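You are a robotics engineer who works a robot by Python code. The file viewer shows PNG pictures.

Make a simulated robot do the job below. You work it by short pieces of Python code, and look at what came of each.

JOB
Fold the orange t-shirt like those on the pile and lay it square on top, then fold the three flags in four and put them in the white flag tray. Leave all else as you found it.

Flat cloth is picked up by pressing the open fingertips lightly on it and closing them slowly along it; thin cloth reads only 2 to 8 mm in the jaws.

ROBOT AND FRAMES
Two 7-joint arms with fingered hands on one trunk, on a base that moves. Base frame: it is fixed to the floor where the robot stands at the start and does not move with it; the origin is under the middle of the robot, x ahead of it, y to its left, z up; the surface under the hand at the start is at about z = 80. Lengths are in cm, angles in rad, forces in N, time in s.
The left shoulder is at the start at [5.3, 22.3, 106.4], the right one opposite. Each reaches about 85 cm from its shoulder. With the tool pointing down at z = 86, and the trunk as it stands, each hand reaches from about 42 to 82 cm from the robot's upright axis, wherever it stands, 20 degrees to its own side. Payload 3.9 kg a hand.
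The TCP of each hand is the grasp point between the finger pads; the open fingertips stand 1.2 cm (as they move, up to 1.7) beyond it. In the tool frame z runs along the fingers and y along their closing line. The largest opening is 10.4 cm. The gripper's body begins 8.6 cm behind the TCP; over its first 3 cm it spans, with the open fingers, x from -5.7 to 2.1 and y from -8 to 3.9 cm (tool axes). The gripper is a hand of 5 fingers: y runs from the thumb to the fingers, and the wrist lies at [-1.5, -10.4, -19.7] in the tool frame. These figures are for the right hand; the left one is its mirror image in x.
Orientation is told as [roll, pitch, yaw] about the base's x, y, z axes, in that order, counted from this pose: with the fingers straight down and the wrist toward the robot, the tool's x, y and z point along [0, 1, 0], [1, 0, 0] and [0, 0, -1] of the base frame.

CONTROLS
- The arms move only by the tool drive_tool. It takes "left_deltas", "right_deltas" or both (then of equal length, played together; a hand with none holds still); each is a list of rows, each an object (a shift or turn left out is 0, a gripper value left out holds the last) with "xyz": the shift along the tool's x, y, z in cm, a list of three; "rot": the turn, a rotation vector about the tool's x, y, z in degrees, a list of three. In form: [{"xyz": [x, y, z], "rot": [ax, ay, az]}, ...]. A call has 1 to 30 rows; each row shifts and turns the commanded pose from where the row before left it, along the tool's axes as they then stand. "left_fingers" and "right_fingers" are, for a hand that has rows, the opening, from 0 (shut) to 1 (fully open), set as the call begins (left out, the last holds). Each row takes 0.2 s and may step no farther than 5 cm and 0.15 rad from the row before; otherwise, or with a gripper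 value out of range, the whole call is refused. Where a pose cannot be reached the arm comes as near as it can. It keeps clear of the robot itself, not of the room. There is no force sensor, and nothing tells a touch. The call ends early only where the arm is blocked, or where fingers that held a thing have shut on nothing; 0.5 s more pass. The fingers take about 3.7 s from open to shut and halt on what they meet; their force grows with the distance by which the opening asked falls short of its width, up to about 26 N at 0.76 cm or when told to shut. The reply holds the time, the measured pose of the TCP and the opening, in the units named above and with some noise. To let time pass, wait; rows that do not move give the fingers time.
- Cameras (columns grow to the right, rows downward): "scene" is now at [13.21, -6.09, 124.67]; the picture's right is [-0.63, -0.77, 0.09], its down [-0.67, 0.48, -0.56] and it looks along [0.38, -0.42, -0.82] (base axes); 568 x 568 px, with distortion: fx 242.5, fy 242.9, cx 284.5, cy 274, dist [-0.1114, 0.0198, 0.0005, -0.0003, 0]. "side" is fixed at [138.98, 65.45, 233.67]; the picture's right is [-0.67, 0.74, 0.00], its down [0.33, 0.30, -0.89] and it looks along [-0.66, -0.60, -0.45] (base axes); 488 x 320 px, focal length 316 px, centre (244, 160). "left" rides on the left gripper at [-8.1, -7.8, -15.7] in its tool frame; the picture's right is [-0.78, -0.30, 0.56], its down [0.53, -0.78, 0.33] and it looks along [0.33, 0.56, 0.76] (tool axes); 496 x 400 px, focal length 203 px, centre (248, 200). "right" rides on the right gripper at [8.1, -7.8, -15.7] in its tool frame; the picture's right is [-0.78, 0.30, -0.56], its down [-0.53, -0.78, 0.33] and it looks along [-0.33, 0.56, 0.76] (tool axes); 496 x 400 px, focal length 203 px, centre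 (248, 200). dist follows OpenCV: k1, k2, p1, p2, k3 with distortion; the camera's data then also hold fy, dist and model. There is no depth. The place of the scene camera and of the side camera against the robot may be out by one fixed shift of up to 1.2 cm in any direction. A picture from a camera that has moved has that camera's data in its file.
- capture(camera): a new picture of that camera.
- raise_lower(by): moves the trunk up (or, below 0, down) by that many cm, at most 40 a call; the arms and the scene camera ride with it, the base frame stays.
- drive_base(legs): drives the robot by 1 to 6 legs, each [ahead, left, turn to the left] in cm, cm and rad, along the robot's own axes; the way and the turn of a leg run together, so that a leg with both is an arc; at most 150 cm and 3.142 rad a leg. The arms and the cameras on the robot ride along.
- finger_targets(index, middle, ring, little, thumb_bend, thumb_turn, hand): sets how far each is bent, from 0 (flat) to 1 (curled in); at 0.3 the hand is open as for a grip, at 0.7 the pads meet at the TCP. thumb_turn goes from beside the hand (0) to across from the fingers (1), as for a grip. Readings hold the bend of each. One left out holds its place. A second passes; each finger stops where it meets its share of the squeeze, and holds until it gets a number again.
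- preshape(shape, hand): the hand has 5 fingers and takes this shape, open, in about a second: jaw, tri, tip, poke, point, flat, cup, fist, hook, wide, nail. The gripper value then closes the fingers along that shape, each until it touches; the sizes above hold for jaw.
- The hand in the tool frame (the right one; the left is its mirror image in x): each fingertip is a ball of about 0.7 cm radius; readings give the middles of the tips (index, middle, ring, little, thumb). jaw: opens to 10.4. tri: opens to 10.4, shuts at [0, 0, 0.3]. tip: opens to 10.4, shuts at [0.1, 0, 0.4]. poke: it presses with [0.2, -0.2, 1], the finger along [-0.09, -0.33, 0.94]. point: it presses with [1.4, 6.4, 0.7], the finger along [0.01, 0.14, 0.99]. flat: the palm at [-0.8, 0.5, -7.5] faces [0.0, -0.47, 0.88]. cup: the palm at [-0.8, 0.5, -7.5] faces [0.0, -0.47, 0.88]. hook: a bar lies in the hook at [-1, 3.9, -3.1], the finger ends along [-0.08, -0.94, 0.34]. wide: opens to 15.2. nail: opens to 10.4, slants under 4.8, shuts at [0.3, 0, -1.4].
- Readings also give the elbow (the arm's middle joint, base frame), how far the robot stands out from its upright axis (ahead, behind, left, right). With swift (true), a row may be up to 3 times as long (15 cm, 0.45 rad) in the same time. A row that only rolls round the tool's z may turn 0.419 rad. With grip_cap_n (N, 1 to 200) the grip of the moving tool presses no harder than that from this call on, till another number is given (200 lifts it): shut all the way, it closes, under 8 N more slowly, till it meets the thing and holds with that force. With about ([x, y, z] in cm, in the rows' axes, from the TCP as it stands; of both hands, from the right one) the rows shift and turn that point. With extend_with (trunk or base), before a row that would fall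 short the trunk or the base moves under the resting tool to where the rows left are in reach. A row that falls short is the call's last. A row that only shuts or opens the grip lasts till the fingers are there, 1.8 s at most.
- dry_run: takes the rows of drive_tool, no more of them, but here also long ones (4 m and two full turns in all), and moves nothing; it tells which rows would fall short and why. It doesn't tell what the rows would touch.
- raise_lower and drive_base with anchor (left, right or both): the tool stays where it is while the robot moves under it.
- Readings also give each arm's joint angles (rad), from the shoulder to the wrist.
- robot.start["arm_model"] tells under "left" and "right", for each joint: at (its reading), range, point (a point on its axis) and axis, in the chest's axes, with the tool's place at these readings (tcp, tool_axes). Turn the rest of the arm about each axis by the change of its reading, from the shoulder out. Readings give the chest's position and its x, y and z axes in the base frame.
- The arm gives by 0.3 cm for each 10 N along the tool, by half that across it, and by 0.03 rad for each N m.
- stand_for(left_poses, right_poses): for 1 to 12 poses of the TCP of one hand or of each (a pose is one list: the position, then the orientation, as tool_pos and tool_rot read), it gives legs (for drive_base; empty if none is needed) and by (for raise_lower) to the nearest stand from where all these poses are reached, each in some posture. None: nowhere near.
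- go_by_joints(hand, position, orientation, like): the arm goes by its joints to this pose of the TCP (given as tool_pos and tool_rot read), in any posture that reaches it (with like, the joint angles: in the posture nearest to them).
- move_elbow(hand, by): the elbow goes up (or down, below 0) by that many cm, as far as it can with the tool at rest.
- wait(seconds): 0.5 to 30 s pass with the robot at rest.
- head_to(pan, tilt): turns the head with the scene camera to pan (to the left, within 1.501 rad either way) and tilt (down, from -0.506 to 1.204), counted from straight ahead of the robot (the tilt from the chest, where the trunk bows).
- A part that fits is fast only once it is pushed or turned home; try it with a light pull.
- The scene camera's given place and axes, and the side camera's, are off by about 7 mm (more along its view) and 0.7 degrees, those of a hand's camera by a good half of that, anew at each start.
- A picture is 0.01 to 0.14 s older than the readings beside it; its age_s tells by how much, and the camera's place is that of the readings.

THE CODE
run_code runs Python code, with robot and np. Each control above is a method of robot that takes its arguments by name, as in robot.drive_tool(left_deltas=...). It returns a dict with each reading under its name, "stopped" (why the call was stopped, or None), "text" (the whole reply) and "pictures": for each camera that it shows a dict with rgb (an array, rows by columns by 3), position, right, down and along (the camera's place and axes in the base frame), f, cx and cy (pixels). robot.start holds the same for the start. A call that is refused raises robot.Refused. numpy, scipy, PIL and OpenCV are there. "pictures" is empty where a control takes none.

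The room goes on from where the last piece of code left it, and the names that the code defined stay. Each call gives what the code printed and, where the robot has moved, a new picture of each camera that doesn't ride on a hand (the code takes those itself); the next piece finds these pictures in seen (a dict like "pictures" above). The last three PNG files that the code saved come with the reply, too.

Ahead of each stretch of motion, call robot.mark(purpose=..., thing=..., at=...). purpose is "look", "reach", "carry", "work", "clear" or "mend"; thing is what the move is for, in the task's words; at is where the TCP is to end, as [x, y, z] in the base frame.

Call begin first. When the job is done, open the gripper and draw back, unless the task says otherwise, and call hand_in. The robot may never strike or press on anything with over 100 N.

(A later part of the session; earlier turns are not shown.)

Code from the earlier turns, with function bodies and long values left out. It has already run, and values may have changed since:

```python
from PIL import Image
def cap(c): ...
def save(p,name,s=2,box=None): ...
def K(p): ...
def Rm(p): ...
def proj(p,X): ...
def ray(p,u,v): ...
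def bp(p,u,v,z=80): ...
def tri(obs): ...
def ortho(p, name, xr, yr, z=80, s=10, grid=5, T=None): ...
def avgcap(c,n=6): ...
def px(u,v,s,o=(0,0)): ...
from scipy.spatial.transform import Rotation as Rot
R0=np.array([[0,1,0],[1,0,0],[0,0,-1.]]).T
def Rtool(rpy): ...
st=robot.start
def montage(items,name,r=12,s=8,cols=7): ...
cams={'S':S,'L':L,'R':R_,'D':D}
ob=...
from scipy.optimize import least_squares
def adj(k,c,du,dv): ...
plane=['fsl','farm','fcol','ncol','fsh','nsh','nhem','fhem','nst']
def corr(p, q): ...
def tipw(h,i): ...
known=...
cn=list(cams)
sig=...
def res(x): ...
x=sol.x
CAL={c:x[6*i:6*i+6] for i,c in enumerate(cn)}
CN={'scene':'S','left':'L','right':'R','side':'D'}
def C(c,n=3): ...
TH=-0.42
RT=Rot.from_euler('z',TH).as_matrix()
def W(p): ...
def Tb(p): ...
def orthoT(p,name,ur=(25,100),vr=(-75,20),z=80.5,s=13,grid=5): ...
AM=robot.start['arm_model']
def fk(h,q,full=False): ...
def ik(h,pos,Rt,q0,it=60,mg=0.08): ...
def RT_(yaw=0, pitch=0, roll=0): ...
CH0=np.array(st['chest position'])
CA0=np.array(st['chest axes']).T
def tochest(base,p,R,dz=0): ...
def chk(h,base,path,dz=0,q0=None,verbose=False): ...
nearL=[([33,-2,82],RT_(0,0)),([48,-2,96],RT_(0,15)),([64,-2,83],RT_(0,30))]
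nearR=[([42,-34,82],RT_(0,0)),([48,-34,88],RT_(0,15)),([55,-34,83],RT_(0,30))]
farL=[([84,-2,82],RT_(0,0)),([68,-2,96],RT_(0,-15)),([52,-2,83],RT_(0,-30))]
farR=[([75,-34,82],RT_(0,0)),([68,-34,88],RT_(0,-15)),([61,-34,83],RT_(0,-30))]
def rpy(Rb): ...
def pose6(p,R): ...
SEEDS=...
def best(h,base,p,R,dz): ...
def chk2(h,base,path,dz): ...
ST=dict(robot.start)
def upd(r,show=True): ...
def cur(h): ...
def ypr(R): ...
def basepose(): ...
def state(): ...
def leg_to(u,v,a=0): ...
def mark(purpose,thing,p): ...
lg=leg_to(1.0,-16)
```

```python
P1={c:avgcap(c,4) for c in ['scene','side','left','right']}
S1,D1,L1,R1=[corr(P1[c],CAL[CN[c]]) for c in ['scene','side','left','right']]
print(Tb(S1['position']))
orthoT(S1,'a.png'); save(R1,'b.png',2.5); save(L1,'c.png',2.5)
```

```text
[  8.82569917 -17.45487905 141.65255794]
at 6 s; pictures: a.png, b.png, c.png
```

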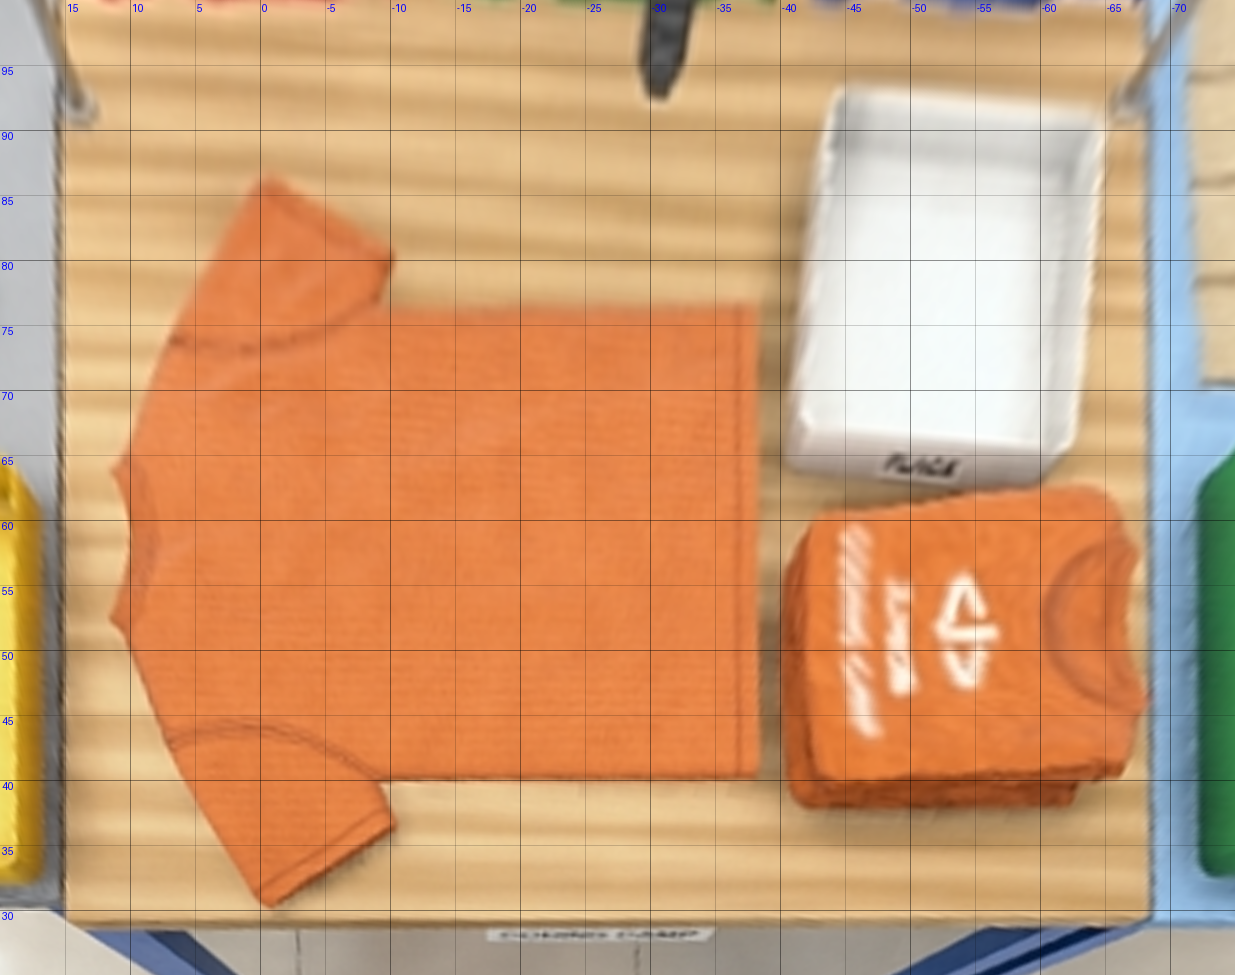

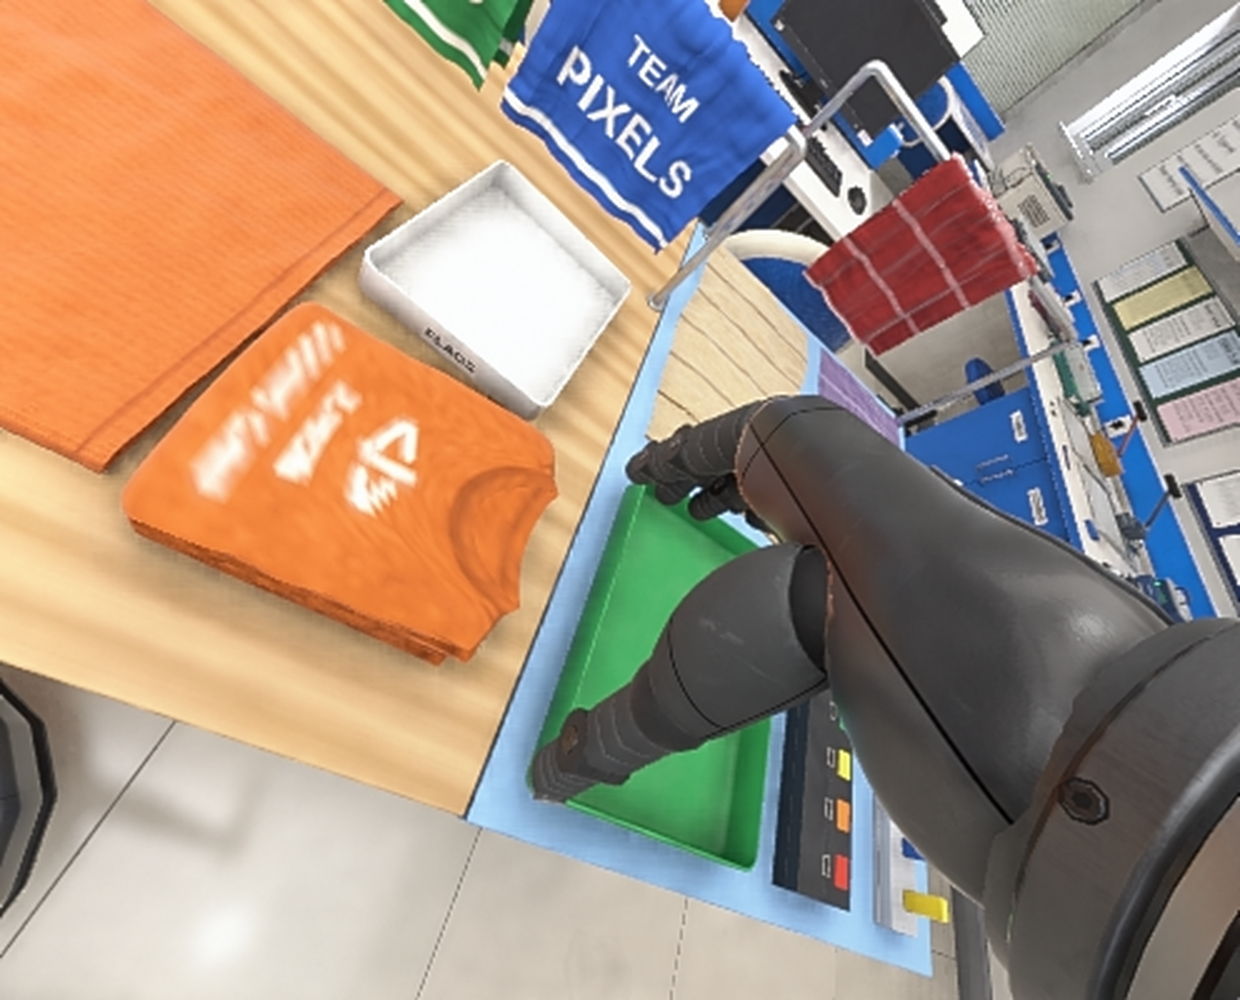

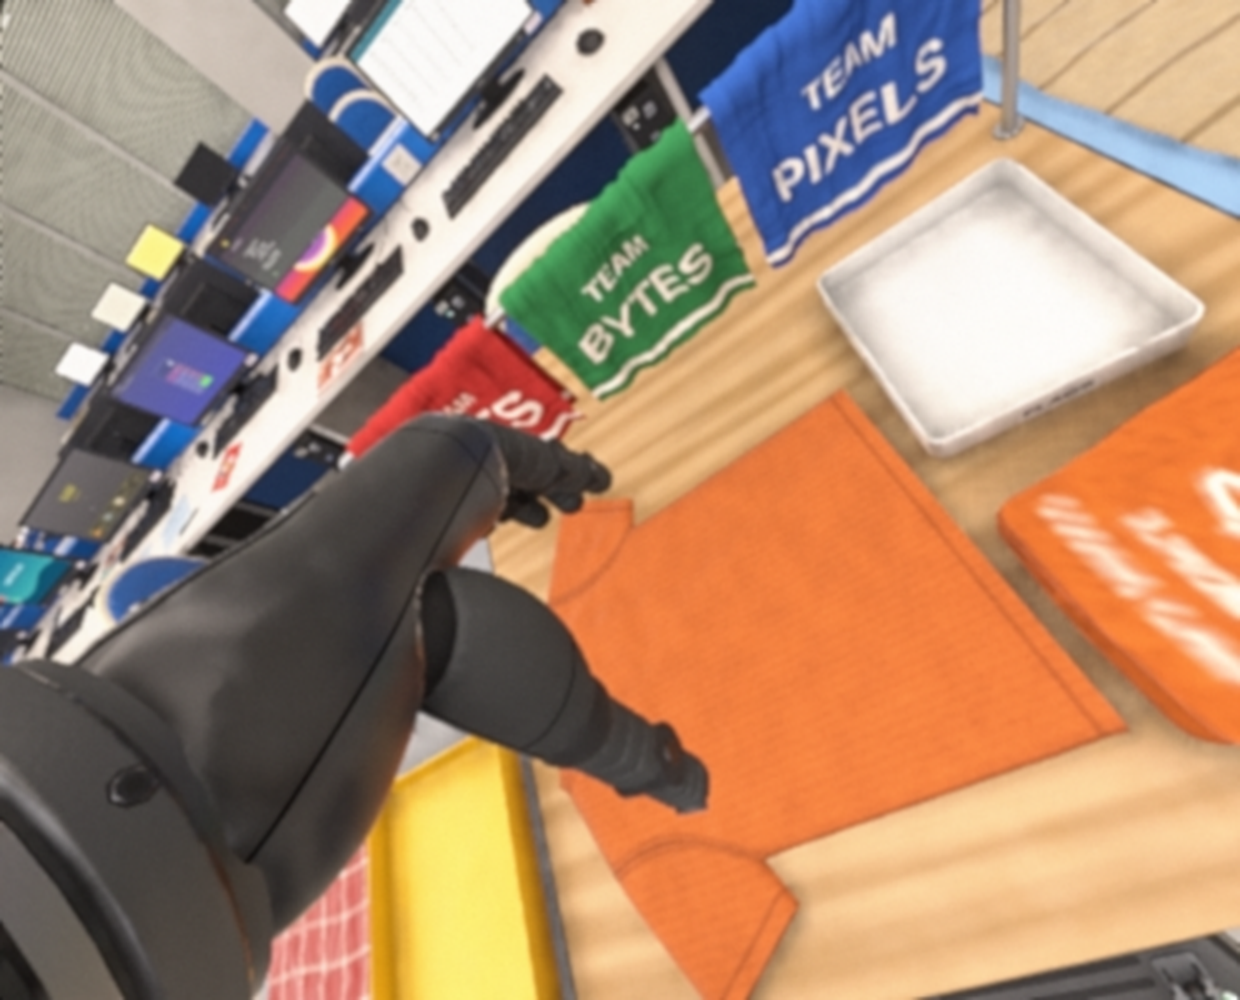

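```python
def o2px(p,a,b,ur=(25,100),vr=(-75,20),z=80.5,s=13): return tuple(proj(p,W([ur[1]-b/s,vr[1]-a/s,z])))
cams.update({'S1':P1['scene'],'L1':P1['left'],'R1':P1['right']})
for k,(a,b) in {'fsl':(396,258),'farm':(381,309),'fcol':(110,469),'ncol':(109,618),'foot':(78,108),'fsh':(171,341),'nsh':(167,746),'nhem':(759,777),'fhem':(759,302),'nst':(267,909)}.items(): ob[k]['S1']=o2px(S1,a,b)
ob['nhem'].update(L1=px(1128,730,2.5),R1=px(101,473,2.5)); ob['fhem'].update(L1=px(840,391,2.5),R1=px(402,202,2.5))
ob['fsl']['L1']=px(631,500,2.5); ob['farm']['L1']=px(634,526,2.5)
ob['nsl']={'S':px(713,737,2.5),'S1':o2px(S1,398,824),'L1':px(799,906,2.5)}
ob['narm']={'S1':o2px(S1,380,781),'L1':px(767,857,2.5)}
ob['foot2']={'S1':o2px(S1,1129,108),'L1':px(1009,130,2.5),'R1':px(655,302,2.5)}
ob['tFL']={'S1':o2px(S1,840,87),'L1':px(818,284,2.5),'R1':px(500,161,2.5)}
ob['tFR']={'S1':o2px(S1,1106,108),'L1':px(1001,159,2.5),'R1':px(630,285,2.5)}
ob['tNL']={'S1':o2px(S1,803,428),'L1':px(930,445,2.5),'R1':px(364,257,2.5)}
ob['tNR']={'S1':o2px(S1,1074,450),'L1':px(1204,309,2.5),'R1':px(541,405,2.5)}
ob['logo']={'S1':o2px(S1,963,577),'R1':px(413,422,2.5),'S':px(610,557,8,(340,140))}
ob['pcolN']={'S1':o2px(S1,1148,703),'R1':px(518,607,2.5),'S':px(1037,720,8,(340,140))}
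ob['bBL']={'L1':px(773,270,2.5),'R1':px(501,114,2.5)}
ob['bBR']={'L1':px(983,112,2.5),'R1':px(658,254,2.5)}
ob['gBR']={'L1':px(756,287,2.5),'R1':px(479,89,2.5)}
ob['gBL']['L1']=px(598,401,2.5)
plane+=['nsl','narm']
names=list(ob)
def res(x):
    Q={c:x[6*i:6*i+6] for i,c in enumerate(cn)}; Cc={c:corr(cams[c],Q[c[0]]) for c in cams}
    zt=x[24]; X=x[25:].reshape(-1,3); r=[]
    for c in cn: r+=list(Q[c]/sig[c])
    for k,Xk in zip(names,X):
        for c,uv in ob[k].items(): r+=list((proj(Cc[c],Xk)-uv)/0.6)
        if k in plane: r.append((Xk[2]-zt)/0.1)
    for c,Xk,uv in known: r+=list((proj(Cc[c],Xk)-uv)/1.2)
    return np.array(r)
x0=np.r_[x[:25],np.concatenate([tri([(corr(cams[c],CAL[c[0]]),*uv) for c,uv in ob[k].items()])[0] for k in names])]
sol=least_squares(res,x0,loss='soft_l1',max_nfev=25); x=sol.x
cov=np.linalg.inv(sol.jac.T@sol.jac)
print('cost',sol.cost,'z',x[24],np.sqrt(cov[24,24]))
CAL={c:x[6*i:6*i+6] for i,c in enumerate(cn)}
for c in cn: print(c,CAL[c].round(3))
for k,Xk in zip(names,x[25:].reshape(-1,3)): print(k,Tb(Xk).round(1),{c:np.linalg.norm(proj(corr(cams[c],CAL[c[0]]),Xk)-uv).round(1).item() for c,uv in ob[k].items()})
S1,D1,L1,R1=[corr(P1[c],CAL[CN[c]]) for c in ['scene','side','left','right']]
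orthoT(R1,'a.png',(30,70),(-72,-30),z=85.3,s=20); orthoT(S1,'b.png',(30,70),(-72,-30),z=85.3,s=20)
```

```text
cost 37.43502809287366 z 80.52298737070988 0.14966397195144138
S [ 0.449  1.09  -0.449 -0.004  0.014  0.008]
L [ 0.11  -0.248  0.648  0.004  0.    -0.002]
R [-0.071  0.1    0.403  0.002 -0.009 -0.006]
D [ 0.088 -0.04   0.065 -0.006 -0.009 -0.004]
fsl [ 80.2 -10.2  80.5] {'S': 0.5, 'L': 0.5, 'R': 0.2, 'D': 0.4, 'S1': 0.3, 'L1': 0.5}
farm [76.6 -8.7 80.3] {'S': 0.4, 'L': 1.4, 'R': 1.6, 'D': 0.3, 'S1': 0.7, 'L1': 0.8}
fcol [63.6 11.8 80.6] {'S': 0.8, 'L': 0.2, 'R': 0.4, 'S1': 0.4}
ncol [52.3 11.8 80.5] {'S': 0.1, 'L': 0.1, 'S1': 0.2}
foot [91.9 14.4 80.3] {'S': 0.2, 'L': 0.4, 'R': 0.2, 'S1': 0.4}
fsh [73.6  7.3 80.5] {'S': 0.8, 'L': 0.3, 'R': 0.3, 'S1': 0.6}
nsh [42.6  7.3 80.5] {'S': 0.3, 'L': 0.2, 'S1': 0.2}
nhem [ 40.2 -38.1  80.5] {'S': 0.4, 'D': 0.4, 'S1': 0.6, 'L1': 0.2, 'R1': 0.3}
fhem [ 76.3 -37.8  80.6] {'S': 0.7, 'D': 0.1, 'S1': 0.8, 'L1': 0.5, 'R1': 0.2}
rBL [91.6 11.9 87.2] {'S': 0.4, 'L': 0.3}
rBR [ 90.6 -11.1  87.1] {'S': 0.1, 'R': 0.1}
gBL [ 91.3 -13.9  87.2] {'S': 0.7, 'R': 0.1, 'L1': 0.8}
nst [30.  -0.5 80.5] {'S': 0.1, 'D': 0.5, 'S1': 0.1}
nsl [ 36.4 -10.4  80.5] {'S': 0.4, 'S1': 0.9, 'L1': 0.3}
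narm [40.  -9.3 80.5] {'S1': 0.6, 'L1': 0.5}
foot2 [ 91.7 -66.4  80.7] {'S1': 0.6, 'L1': 0.2, 'R1': 0.2}
tFL [ 87.2 -42.4  84.4] {'S1': 1.0, 'L1': 0.1, 'R1': 0.4}
tFR [ 86.  -61.6  84.2] {'S1': 0.9, 'L1': 0.1, 'R1': 0.4}
tNL [ 64.2 -40.2  83.7] {'S1': 0.6, 'L1': 0.3, 'R1': 0.5}
tNR [ 62.  -59.3  84.4] {'S1': 0.7, 'L1': 0.8, 'R1': 1.6}
logo [ 52.1 -51.   85.3] {'S1': 0.4, 'R1': 0.4, 'S': 0.2}
pcolN [ 43.6 -64.9  84.3] {'S1': 0.3, 'R1': 0.2, 'S': 0.6}
bBL [ 91.8 -39.6  85.8] {'L1': 0.3, 'R1': 0.3}
bBR [ 89.2 -62.1  87.6] {'L1': 0.1, 'R1': 0.2}
gBR [ 90.2 -37.   87.1] {'L1': 0.1, 'R1': 0.1}
at 6 s; pictures: a.png, b.png
```

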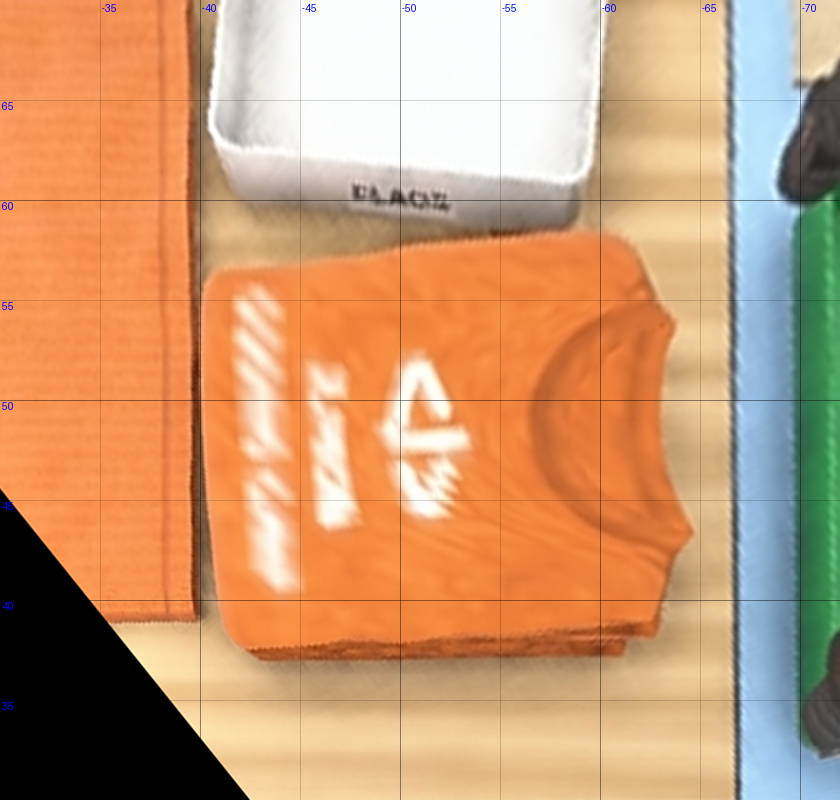

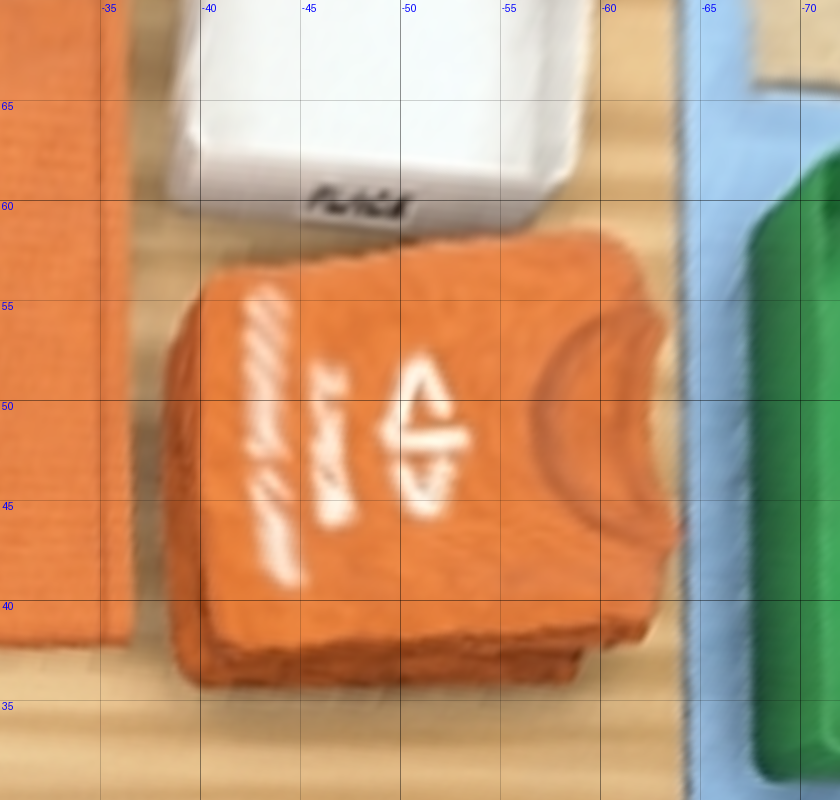

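```python
from scipy.interpolate import PchipInterpolator, CubicSpline
from scipy.spatial.transform import Slerp
CMD={}
def start(h): return CMD.get(h) or cur(h)
def plan(paths,vmax=4.2,wmax=0.125,n=None,ease=0.6):
    # paths: hand -> list of (pos, R) waypoints in the table frame, the same count for both hands
    Ws={h:[start(h)]+[(np.array(p,float),R) for p,R in w] for h,w in paths.items()}
    m=len(next(iter(Ws.values())))
    seg=np.array([max(max(np.linalg.norm(w[i+1][0]-w[i][0])/vmax,Rot.from_matrix(w[i][1].T@w[i+1][1]).magnitude()/wmax,1e-3) for w in Ws.values()) for i in range(m-1)])
    t=np.r_[0,np.cumsum(seg)]; n0=n or max(1,int(np.ceil(t[-1])))
    for N in range(n0,200):
        s=np.arange(N+1)/N; s=((1-ease)*s+ease*(0.5-0.5*np.cos(np.pi*s)))*t[-1]; s=np.clip(s,0,t[-1]); out={}; ok=True
        for h,w in Ws.items():
            P=PchipInterpolator(t,np.array([a[0] for a in w]))(s); Rs=Slerp(t,Rot.from_matrix([a[1] for a in w]))(s).as_matrix()
            out[h]=list(zip(P,Rs))
            for i in range(N):
                if np.linalg.norm(P[i+1]-P[i])>min(4.9,vmax*1.15) or Rot.from_matrix(Rs[i].T@Rs[i+1]).magnitude()>min(0.147,wmax*1.15): ok=False
        if ok: return out
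def rows(seq):
    return [{'xyz':[float(a) for a in R0_.T@(p1-p0)],'rot':[float(a) for a in np.degrees(Rot.from_matrix(R0_.T@R1_).as_rotvec())]} for (p0,R0_),(p1,R1_) in zip(seq[:-1],seq[1:])]
def dry(pl):
    kw={h+'_deltas':rows(s[::max(1,int(np.ceil((len(s)-1)/29)))]+([s[-1]] if len(s)>31 else [])) for h,s in pl.items()}
    print(len(next(iter(pl.values())))-1,'rows:',robot.dry_run(**kw)['text'])
def run(pl,fl=None,fr=None,show=True,**kw):
    rs={h:rows(s) for h,s in pl.items()}; N=len(next(iter(rs.values())))
    for i in range(0,N,30):
        k={h+'_deltas':r[i:i+30] for h,r in rs.items()}
        if fl is not None and 'left' in pl: k['left_fingers']=float(fl)
        if fr is not None and 'right' in pl: k['right_fingers']=float(fr)
        r=upd(robot.drive_tool(**k,**kw),False)
        if r.get('stopped'): break
    for h,s in pl.items():
        CMD[h]=s[-1]; e=cur(h)[0]-s[-1][0]
        if r.get('stopped') or np.linalg.norm(e)>1.2: CMD.pop(h); print(h,'OFF',e.round(2)); print(r['text'].split('clock')[0])
        elif show: print(h,'err',e.round(2),'rot err',np.degrees(Rot.from_matrix(cur(h)[1]@s[-1][1].T).as_rotvec()).round(1))
    if show: state()
    return r
def tips(h):
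    p,R=cur(h); return p+np.array(ST[h+'_fingertips'])@R.T
GL=np.array([34.3,-2.2,0]); GR=np.array([42.7,-34.0,0])
up=lambda p,z:np.array([p[0],p[1],z])
pl=plan({'left':[([38,-6,94],RT_(11)),(up(GL,85),RT_(15))],'right':[([42,-38,95],RT_(0)),(up(GR,85),RT_(0))]})
dry(pl)
```

```text
12 rows: every row is in reach
left fingertips at the last pose, as now bent (base frame): [[36.1, -17.4, 84.8], [36.5, -15.8, 84.6], [36.8, -14.1, 85.0], [36.8, -12.6, 86.9], [24.6, -15.0, 84.8]]
right fingertips at the last pose, as now bent (base frame): [[30.6, -50.2, 84.8], [30.0, -51.8, 84.7], [29.4, -53.3, 85.1], [28.6, -54.6, 87.0], [19.7, -46.0, 84.9]]
at 6 s; pictures: scene, side
```

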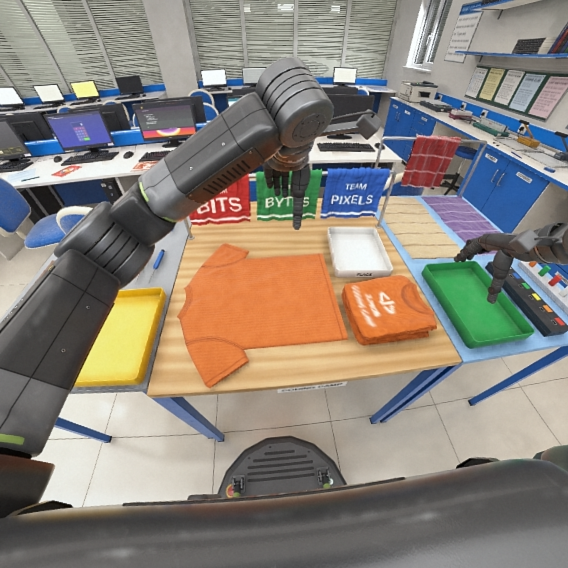

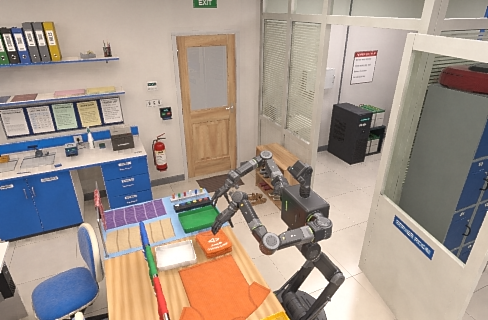

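```python
pl2=plan({'left':[([38,-6,94],RT_(11)),(up(GL,81.5),RT_(15)),([48,-2.2,94],RT_(0,10)),([62.5,-2.2,82.5],RT_(-15,20))],'right':[([42,-38,95],RT_(0)),(up(GR,81.5),RT_(0)),([48,-34,87],RT_(0,10)),([54,-34,82.5],RT_(0,25))]})
dry(pl2)
mark('reach','orange t-shirt',up(GL,82))
run(pl,0.33,0.33)
for h in['left','right']: print(ST[h+'_fingertips'],ST[h+'_bend'])
def look(box=(120,100,380,330),s=4):
    global HL,HR,SC
    HL,HR,SC=C('left',2),C('right',2),C('scene',2)
    o=Image.new('RGB',(int(2*(box[2]-box[0])*s*0.75),int((box[3]-box[1])*s*0.75)))
    for i,p in enumerate([HL,HR]):
        im=Image.fromarray(p['rgb']).crop(box); im=im.resize((o.width//2,o.height),Image.LANCZOS); o.paste(im,(i*o.width//2,0))
    o.save('hands.png')
look()
```

```text
30 rows: every row is in reach
left fingertips at the last pose, as now bent (base frame): [[60.0, -31.2, 80.3], [61.1, -30.0, 80.2], [62.3, -28.8, 80.5], [63.6, -27.9, 82.4], [51.8, -23.9, 84.4]]
right fingertips at the last pose, as now bent (base frame): [[40.4, -54.5, 79.9], [39.7, -56.1, 79.8], [39.2, -57.7, 80.1], [39.1, -59.3, 81.9], [30.5, -50.7, 84.9]]
left err [0.05 0.11 0.01] rot err [-0.2 -0.  -0.2]
right err [-0.01  0.07  0.07] rot err [ 0.  -0.1  0.2]
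left [34.35 -2.09 85.01] ypr [14.8 -0.  -0.2] open 3.48 q [ 1.1   0.74 -1.79  2.31  0.33 -1.66  1.94] elbow [ 25.  27. 110.]
right [ 42.69 -33.93  85.07] ypr [ 0.2 -0.1  0. ] open 3.4 q [ 0.48  0.75 -0.87  2.1   0.31 -1.39  0.99] elbow [ 15. -60. 101.]
base [ 1.0050e+00 -1.6253e+01 -8.0000e-03] chest [ -1.7 -16.2 122.3] bow -0.0123 travel [-33.8, 5.4] t 9.9
[[-0.6, 2.4, 0.4], [1.17, 2.34, 0.48], [2.66, 2.52, -0.05], [4.16, 2.74, -1.2], [0.09, -2.5, 0.3]] [0.57, 0.57, 0.57, 0.57, 0.57, 1.0]
[[0.64, 2.41, 0.38], [-1.15, 2.45, 0.43], [-2.67, 2.47, 0.06], [-4.26, 2.7, -1.2], [-0.05, -2.5, 0.36]] [0.57, 0.57, 0.57, 0.57, 0.57, 1.0]
at 10 s; pictures: scene, side, hands.png
```

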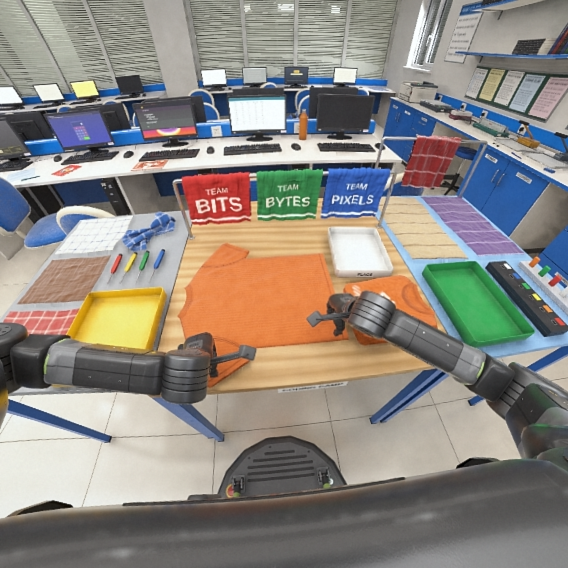

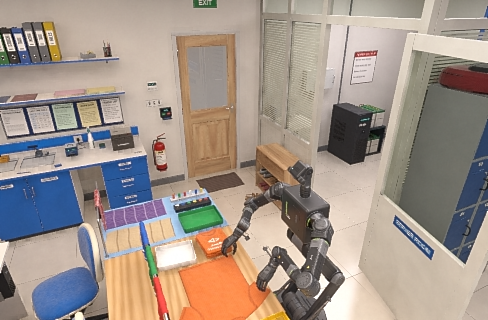

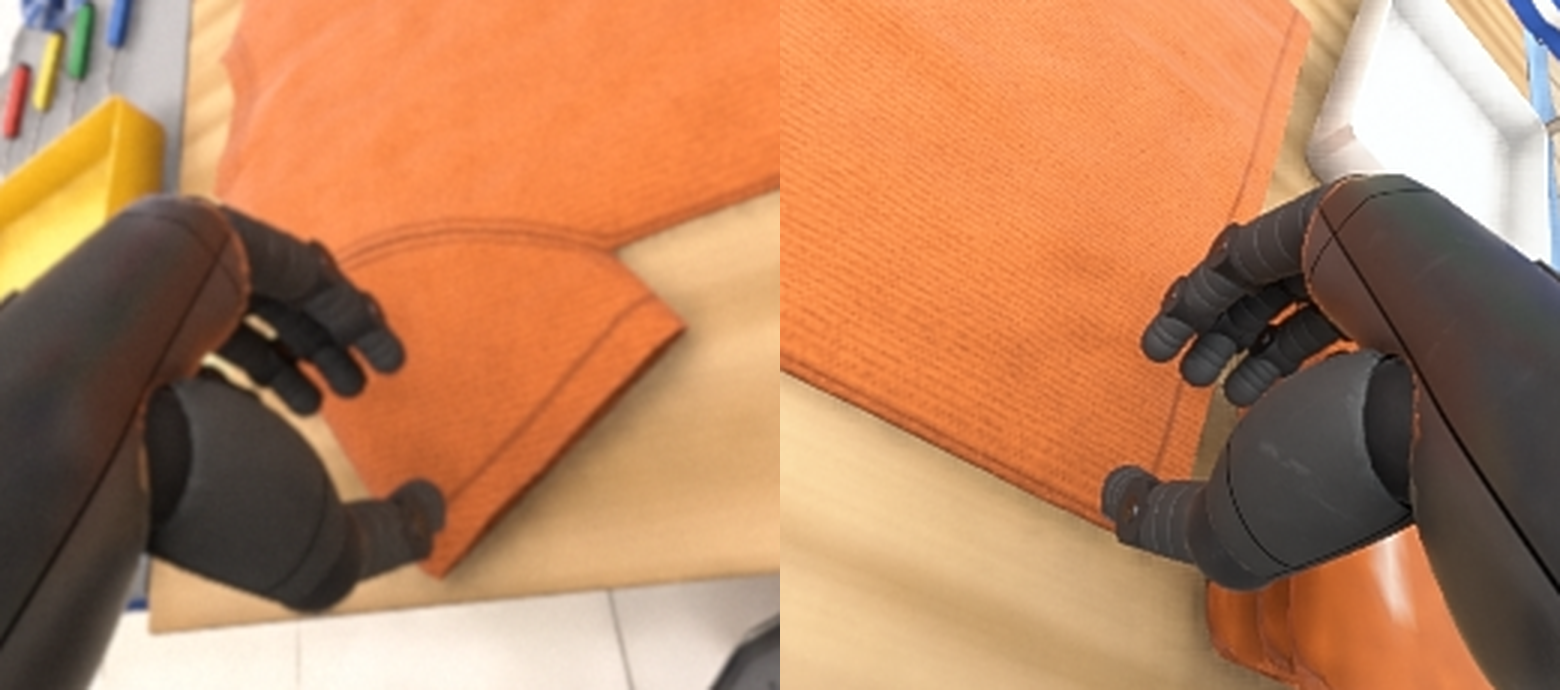

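```python
print(Tb(bp(HL,*px(686,327,3,(120,100)),80.5)),Tb(bp(HL,*px(440,578,3,(120,100)),80.5)),Tb(bp(HL,*px(616,251,3,(120,100)),80.5)))
print(Tb(bp(HR,*px(0,373,3,(120,100)),80.5)),Tb(bp(HR,*px(1100-780,524,3,(120,100)),80.5)),Tb(bp(HR,*px(1192-780,480,3,(120,100)),80.5)))
pl=plan({'left':[(up(GL,81.35),RT_(15))],'right':[(up(GR,81.35),RT_(0))]},vmax=1.2)
run(pl)
for h in['left','right']: print(ST[h+'_fingertips'],ST[h+'_bend'])
look()
```

```text
[ 36.28450937 -10.487183    80.5       ] [30.09295699 -0.78616112 80.5       ] [39.58957921 -9.17610318 80.5       ]
[ 39.90835853 -24.40924924  80.5       ] [ 40.13256116 -35.44650847  80.5       ] [ 43.18314061 -38.57812372  80.5       ]
left err [0.03 0.06 0.11] rot err [-0.2 -0.  -0.2]
right err [-0.04  0.08  0.14] rot err [ 0.  -0.1  0.1]
left [34.33 -2.14 81.46] ypr [14.8 -0.  -0.2] open 3.48 q [ 1.03  0.72 -1.83  2.22  0.25 -1.6   1.95] elbow [ 24.  26. 108.]
right [ 42.66 -33.92  81.49] ypr [ 0.1 -0.1 -0. ] open 3.4 q [ 0.44  0.74 -0.91  2.03  0.25 -1.3   1.01] elbow [ 14. -59. 100.]
base [ 1.0050e+00 -1.6253e+01 -8.0000e-03] chest [ -1.7 -16.2 122.4] bow -0.0121 travel [-33.8, 5.4] t 11.2
[[-0.6, 2.4, 0.4], [1.17, 2.34, 0.48], [2.66, 2.52, -0.05], [4.16, 2.74, -1.2], [0.09, -2.5, 0.3]] [0.57, 0.57, 0.57, 0.57, 0.57, 1.0]
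[[0.64, 2.41, 0.38], [-1.15, 2.45, 0.43], [-2.67, 2.47, 0.06], [-4.26, 2.7, -1.2], [-0.05, -2.5, 0.36]] [0.57, 0.57, 0.57, 0.57, 0.57, 1.0]
at 11 s; pictures: scene, side, hands.png
```

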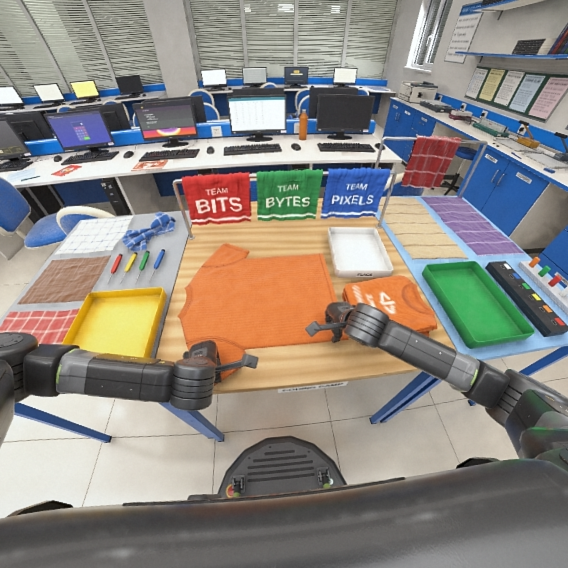

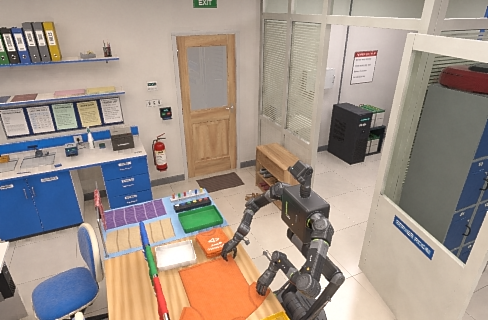

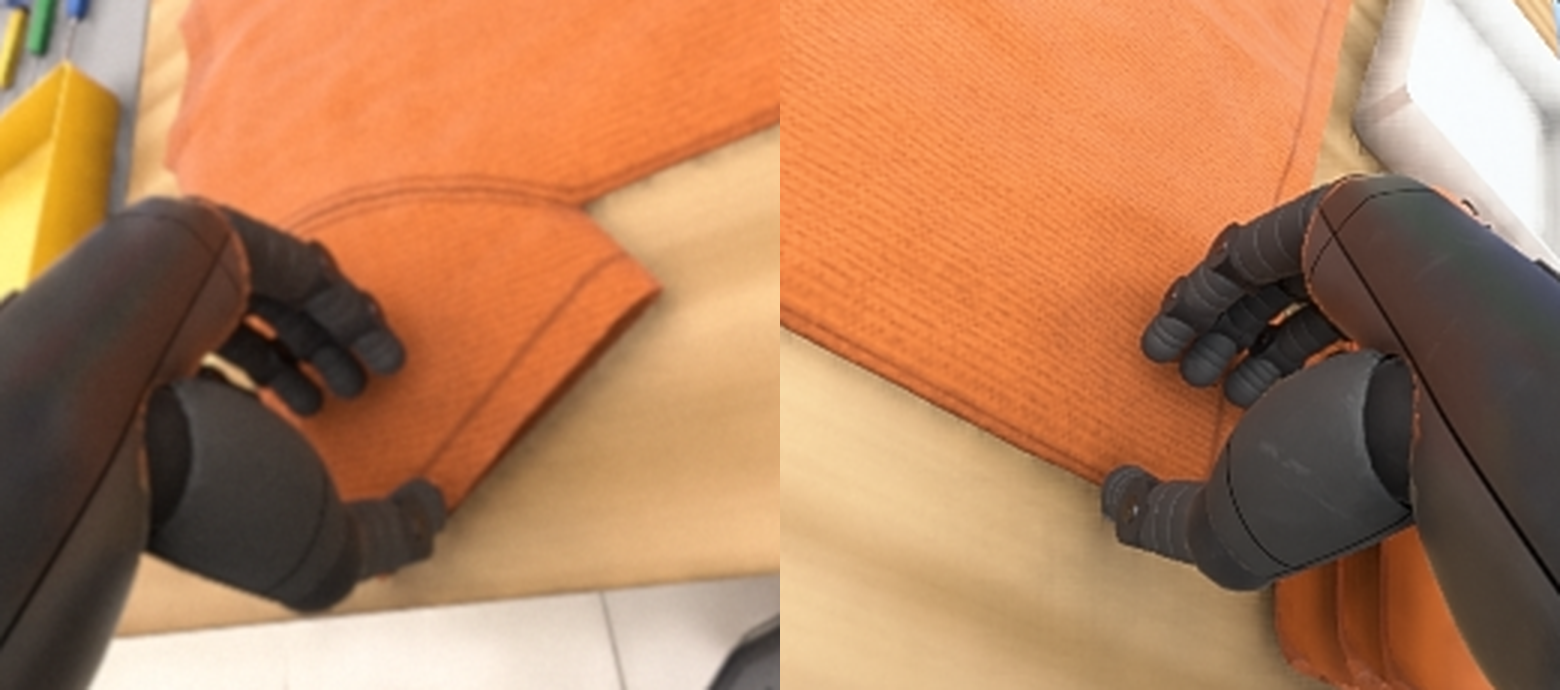

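```python
pl=plan({'left':[(up(GL,81.05),RT_(15))],'right':[(up(GR,81.05),RT_(0))]},vmax=1.2)
run(pl)
for h in['left','right']: print(ST[h+'_fingertips'],ST[h+'_bend'])
look()
```

```text
left err [0.03 0.05 0.3 ] rot err [-0.2 -0.  -0.2]
right err [0.   0.07 0.25] rot err [ 0.  -0.2  0.2]
left [34.33 -2.15 81.35] ypr [14.8 -0.  -0.2] open 3.51 q [ 1.03  0.72 -1.83  2.22  0.24 -1.6   1.95] elbow [ 24.  26. 108.]
right [ 42.7  -33.93  81.3 ] ypr [ 0.2 -0.2  0. ] open 3.43 q [ 0.44  0.74 -0.91  2.02  0.24 -1.29  1.01] elbow [ 14. -59. 100.]
base [ 1.0010e+00 -1.6244e+01 -8.0000e-03] chest [ -1.7 -16.2 122.4] bow -0.0116 travel [-33.8, 5.4] t 11.7
[[-0.6, 2.4, 0.4], [1.17, 2.34, 0.48], [2.66, 2.52, -0.05], [4.16, 2.74, -1.2], [0.09, -2.5, 0.3]] [0.57, 0.57, 0.57, 0.57, 0.57, 1.0]
[[0.64, 2.41, 0.38], [-1.15, 2.45, 0.43], [-2.67, 2.47, 0.06], [-4.26, 2.7, -1.2], [-0.05, -2.5, 0.36]] [0.57, 0.57, 0.57, 0.57, 0.57, 1.0]
at 12 s; pictures: scene, side, hands.png
```

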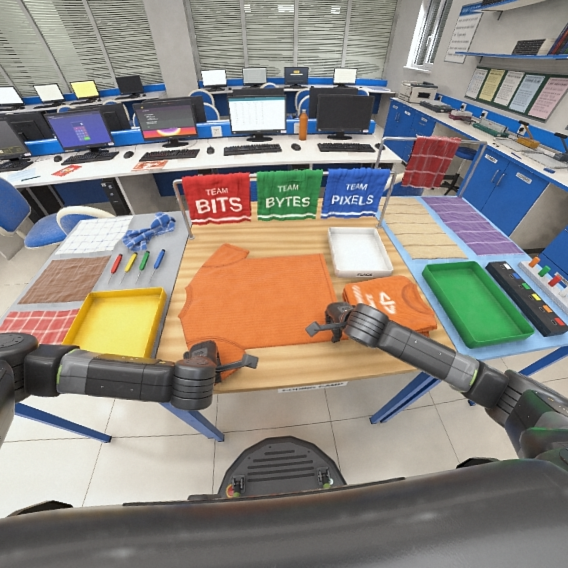

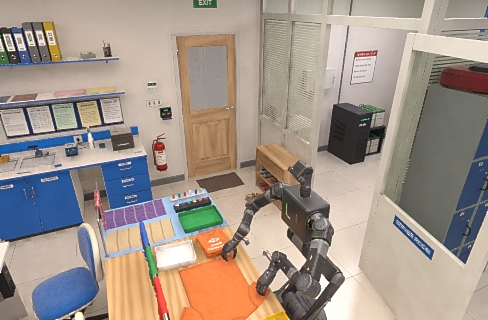

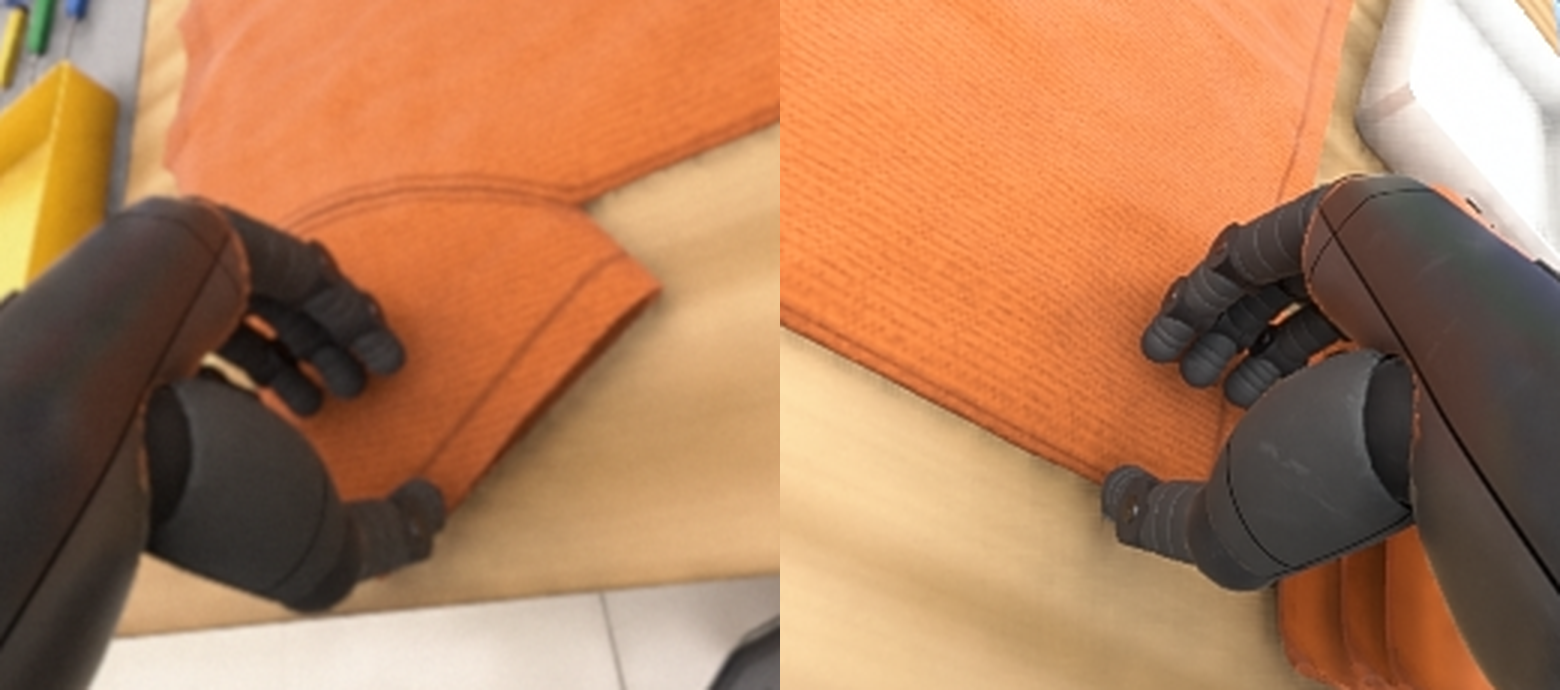

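```python
def pinch(shift,dz=0,n=6,**kw):
    paths={}
    for h,s in shift.items():
        p,R=start(h); paths[h]=[(p+R[:,1]*s+[0,0,dz],R)]
    return run(plan(paths,n=n,ease=0),0,0,**kw)
mark('work','orange t-shirt',up(GL,81.3))
pinch({'left':1.2,'right':1.2},dz=0.05)
for h in['left','right']: print(ST[h+'_fingertips'],ST[h+'_bend'])
look()
```

```text
left err [-0.05  0.05  0.34] rot err [-0.3 -0.1 -0.2]
right err [-0.03  0.1   0.34] rot err [ 0.  -0.2  0.2]
left [35.41 -1.84 81.44] ypr [14.8  0.  -0.3] open 0.0 q [ 1.06  0.73 -1.83  2.2   0.27 -1.57  1.94] elbow [ 25.  26. 109.]
right [ 43.87 -33.9   81.44] ypr [ 0.2 -0.2  0. ] open 0.0 q [ 0.47  0.72 -0.91  1.98  0.26 -1.28  0.99] elbow [ 14. -59. 100.]
base [ 1.0050e+00 -1.6253e+01 -8.0000e-03] chest [ -1.8 -16.2 122.4] bow -0.0114 travel [-33.8, 5.4] t 13.4
[[-0.55, 0.56, 0.53], [1.13, 0.37, 0.44], [2.77, 0.01, 0.1], [4.32, 0.34, -1.18], [-0.04, -0.86, 0.38]] [0.67, 0.7, 0.72, 0.71, 0.7, 1.0]
[[0.65, 0.66, 0.52], [-1.07, 0.73, 0.52], [-2.72, 0.11, 0.02], [-4.34, 0.35, -1.17], [-0.01, -0.95, 0.52]] [0.67, 0.7, 0.72, 0.71, 0.7, 1.0]
at 14 s; pictures: scene, side, hands.png
```

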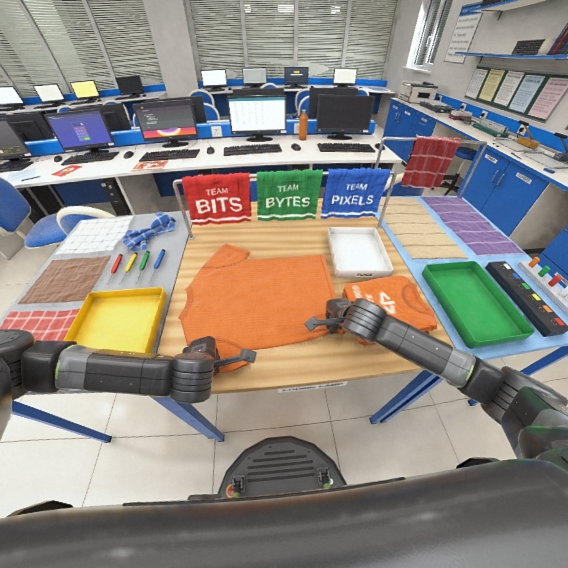

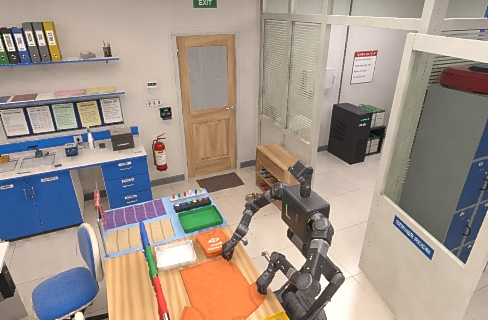

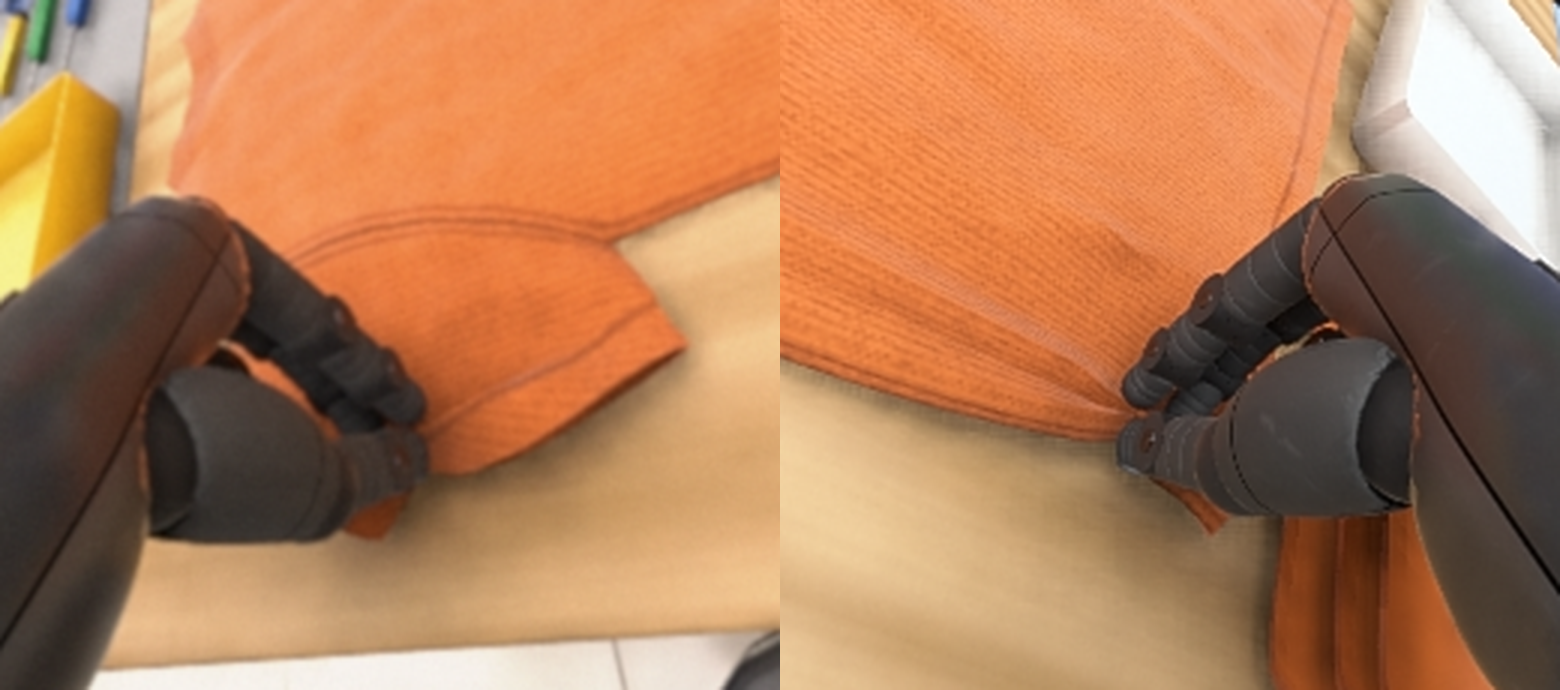

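```python
mark('work','orange t-shirt',[62,-2,82.5])
run(plan({'left':[([39,-1.9,87],RT_(11,3))],'right':[([45,-34,84],RT_(0,4))]},vmax=2))
look()
```

```text
left err [-0.07  0.04  0.  ] rot err [-0.4 -0.2 -0.2]
right err [-0.01  0.11  0.12] rot err [0.1 0.1 0.2]
left [38.93 -1.86 87.  ] ypr [10.8  2.9 -0.4] open 0.0 q [ 1.21  0.78 -1.73  2.21  0.51 -1.5   1.77] elbow [ 26.  27. 113.]
right [ 44.99 -33.89  84.12] ypr [0.2 4.1 0.1] open 0.0 q [ 0.56  0.7  -0.87  1.97  0.41 -1.39  0.93] elbow [ 17. -59. 101.]
base [ 1.0050e+00 -1.6253e+01 -8.0000e-03] chest [ -1.6 -16.2 122.4] bow -0.0125 travel [-33.8, 5.4] t 15.7
at 16 s; pictures: scene, side, hands.png
```

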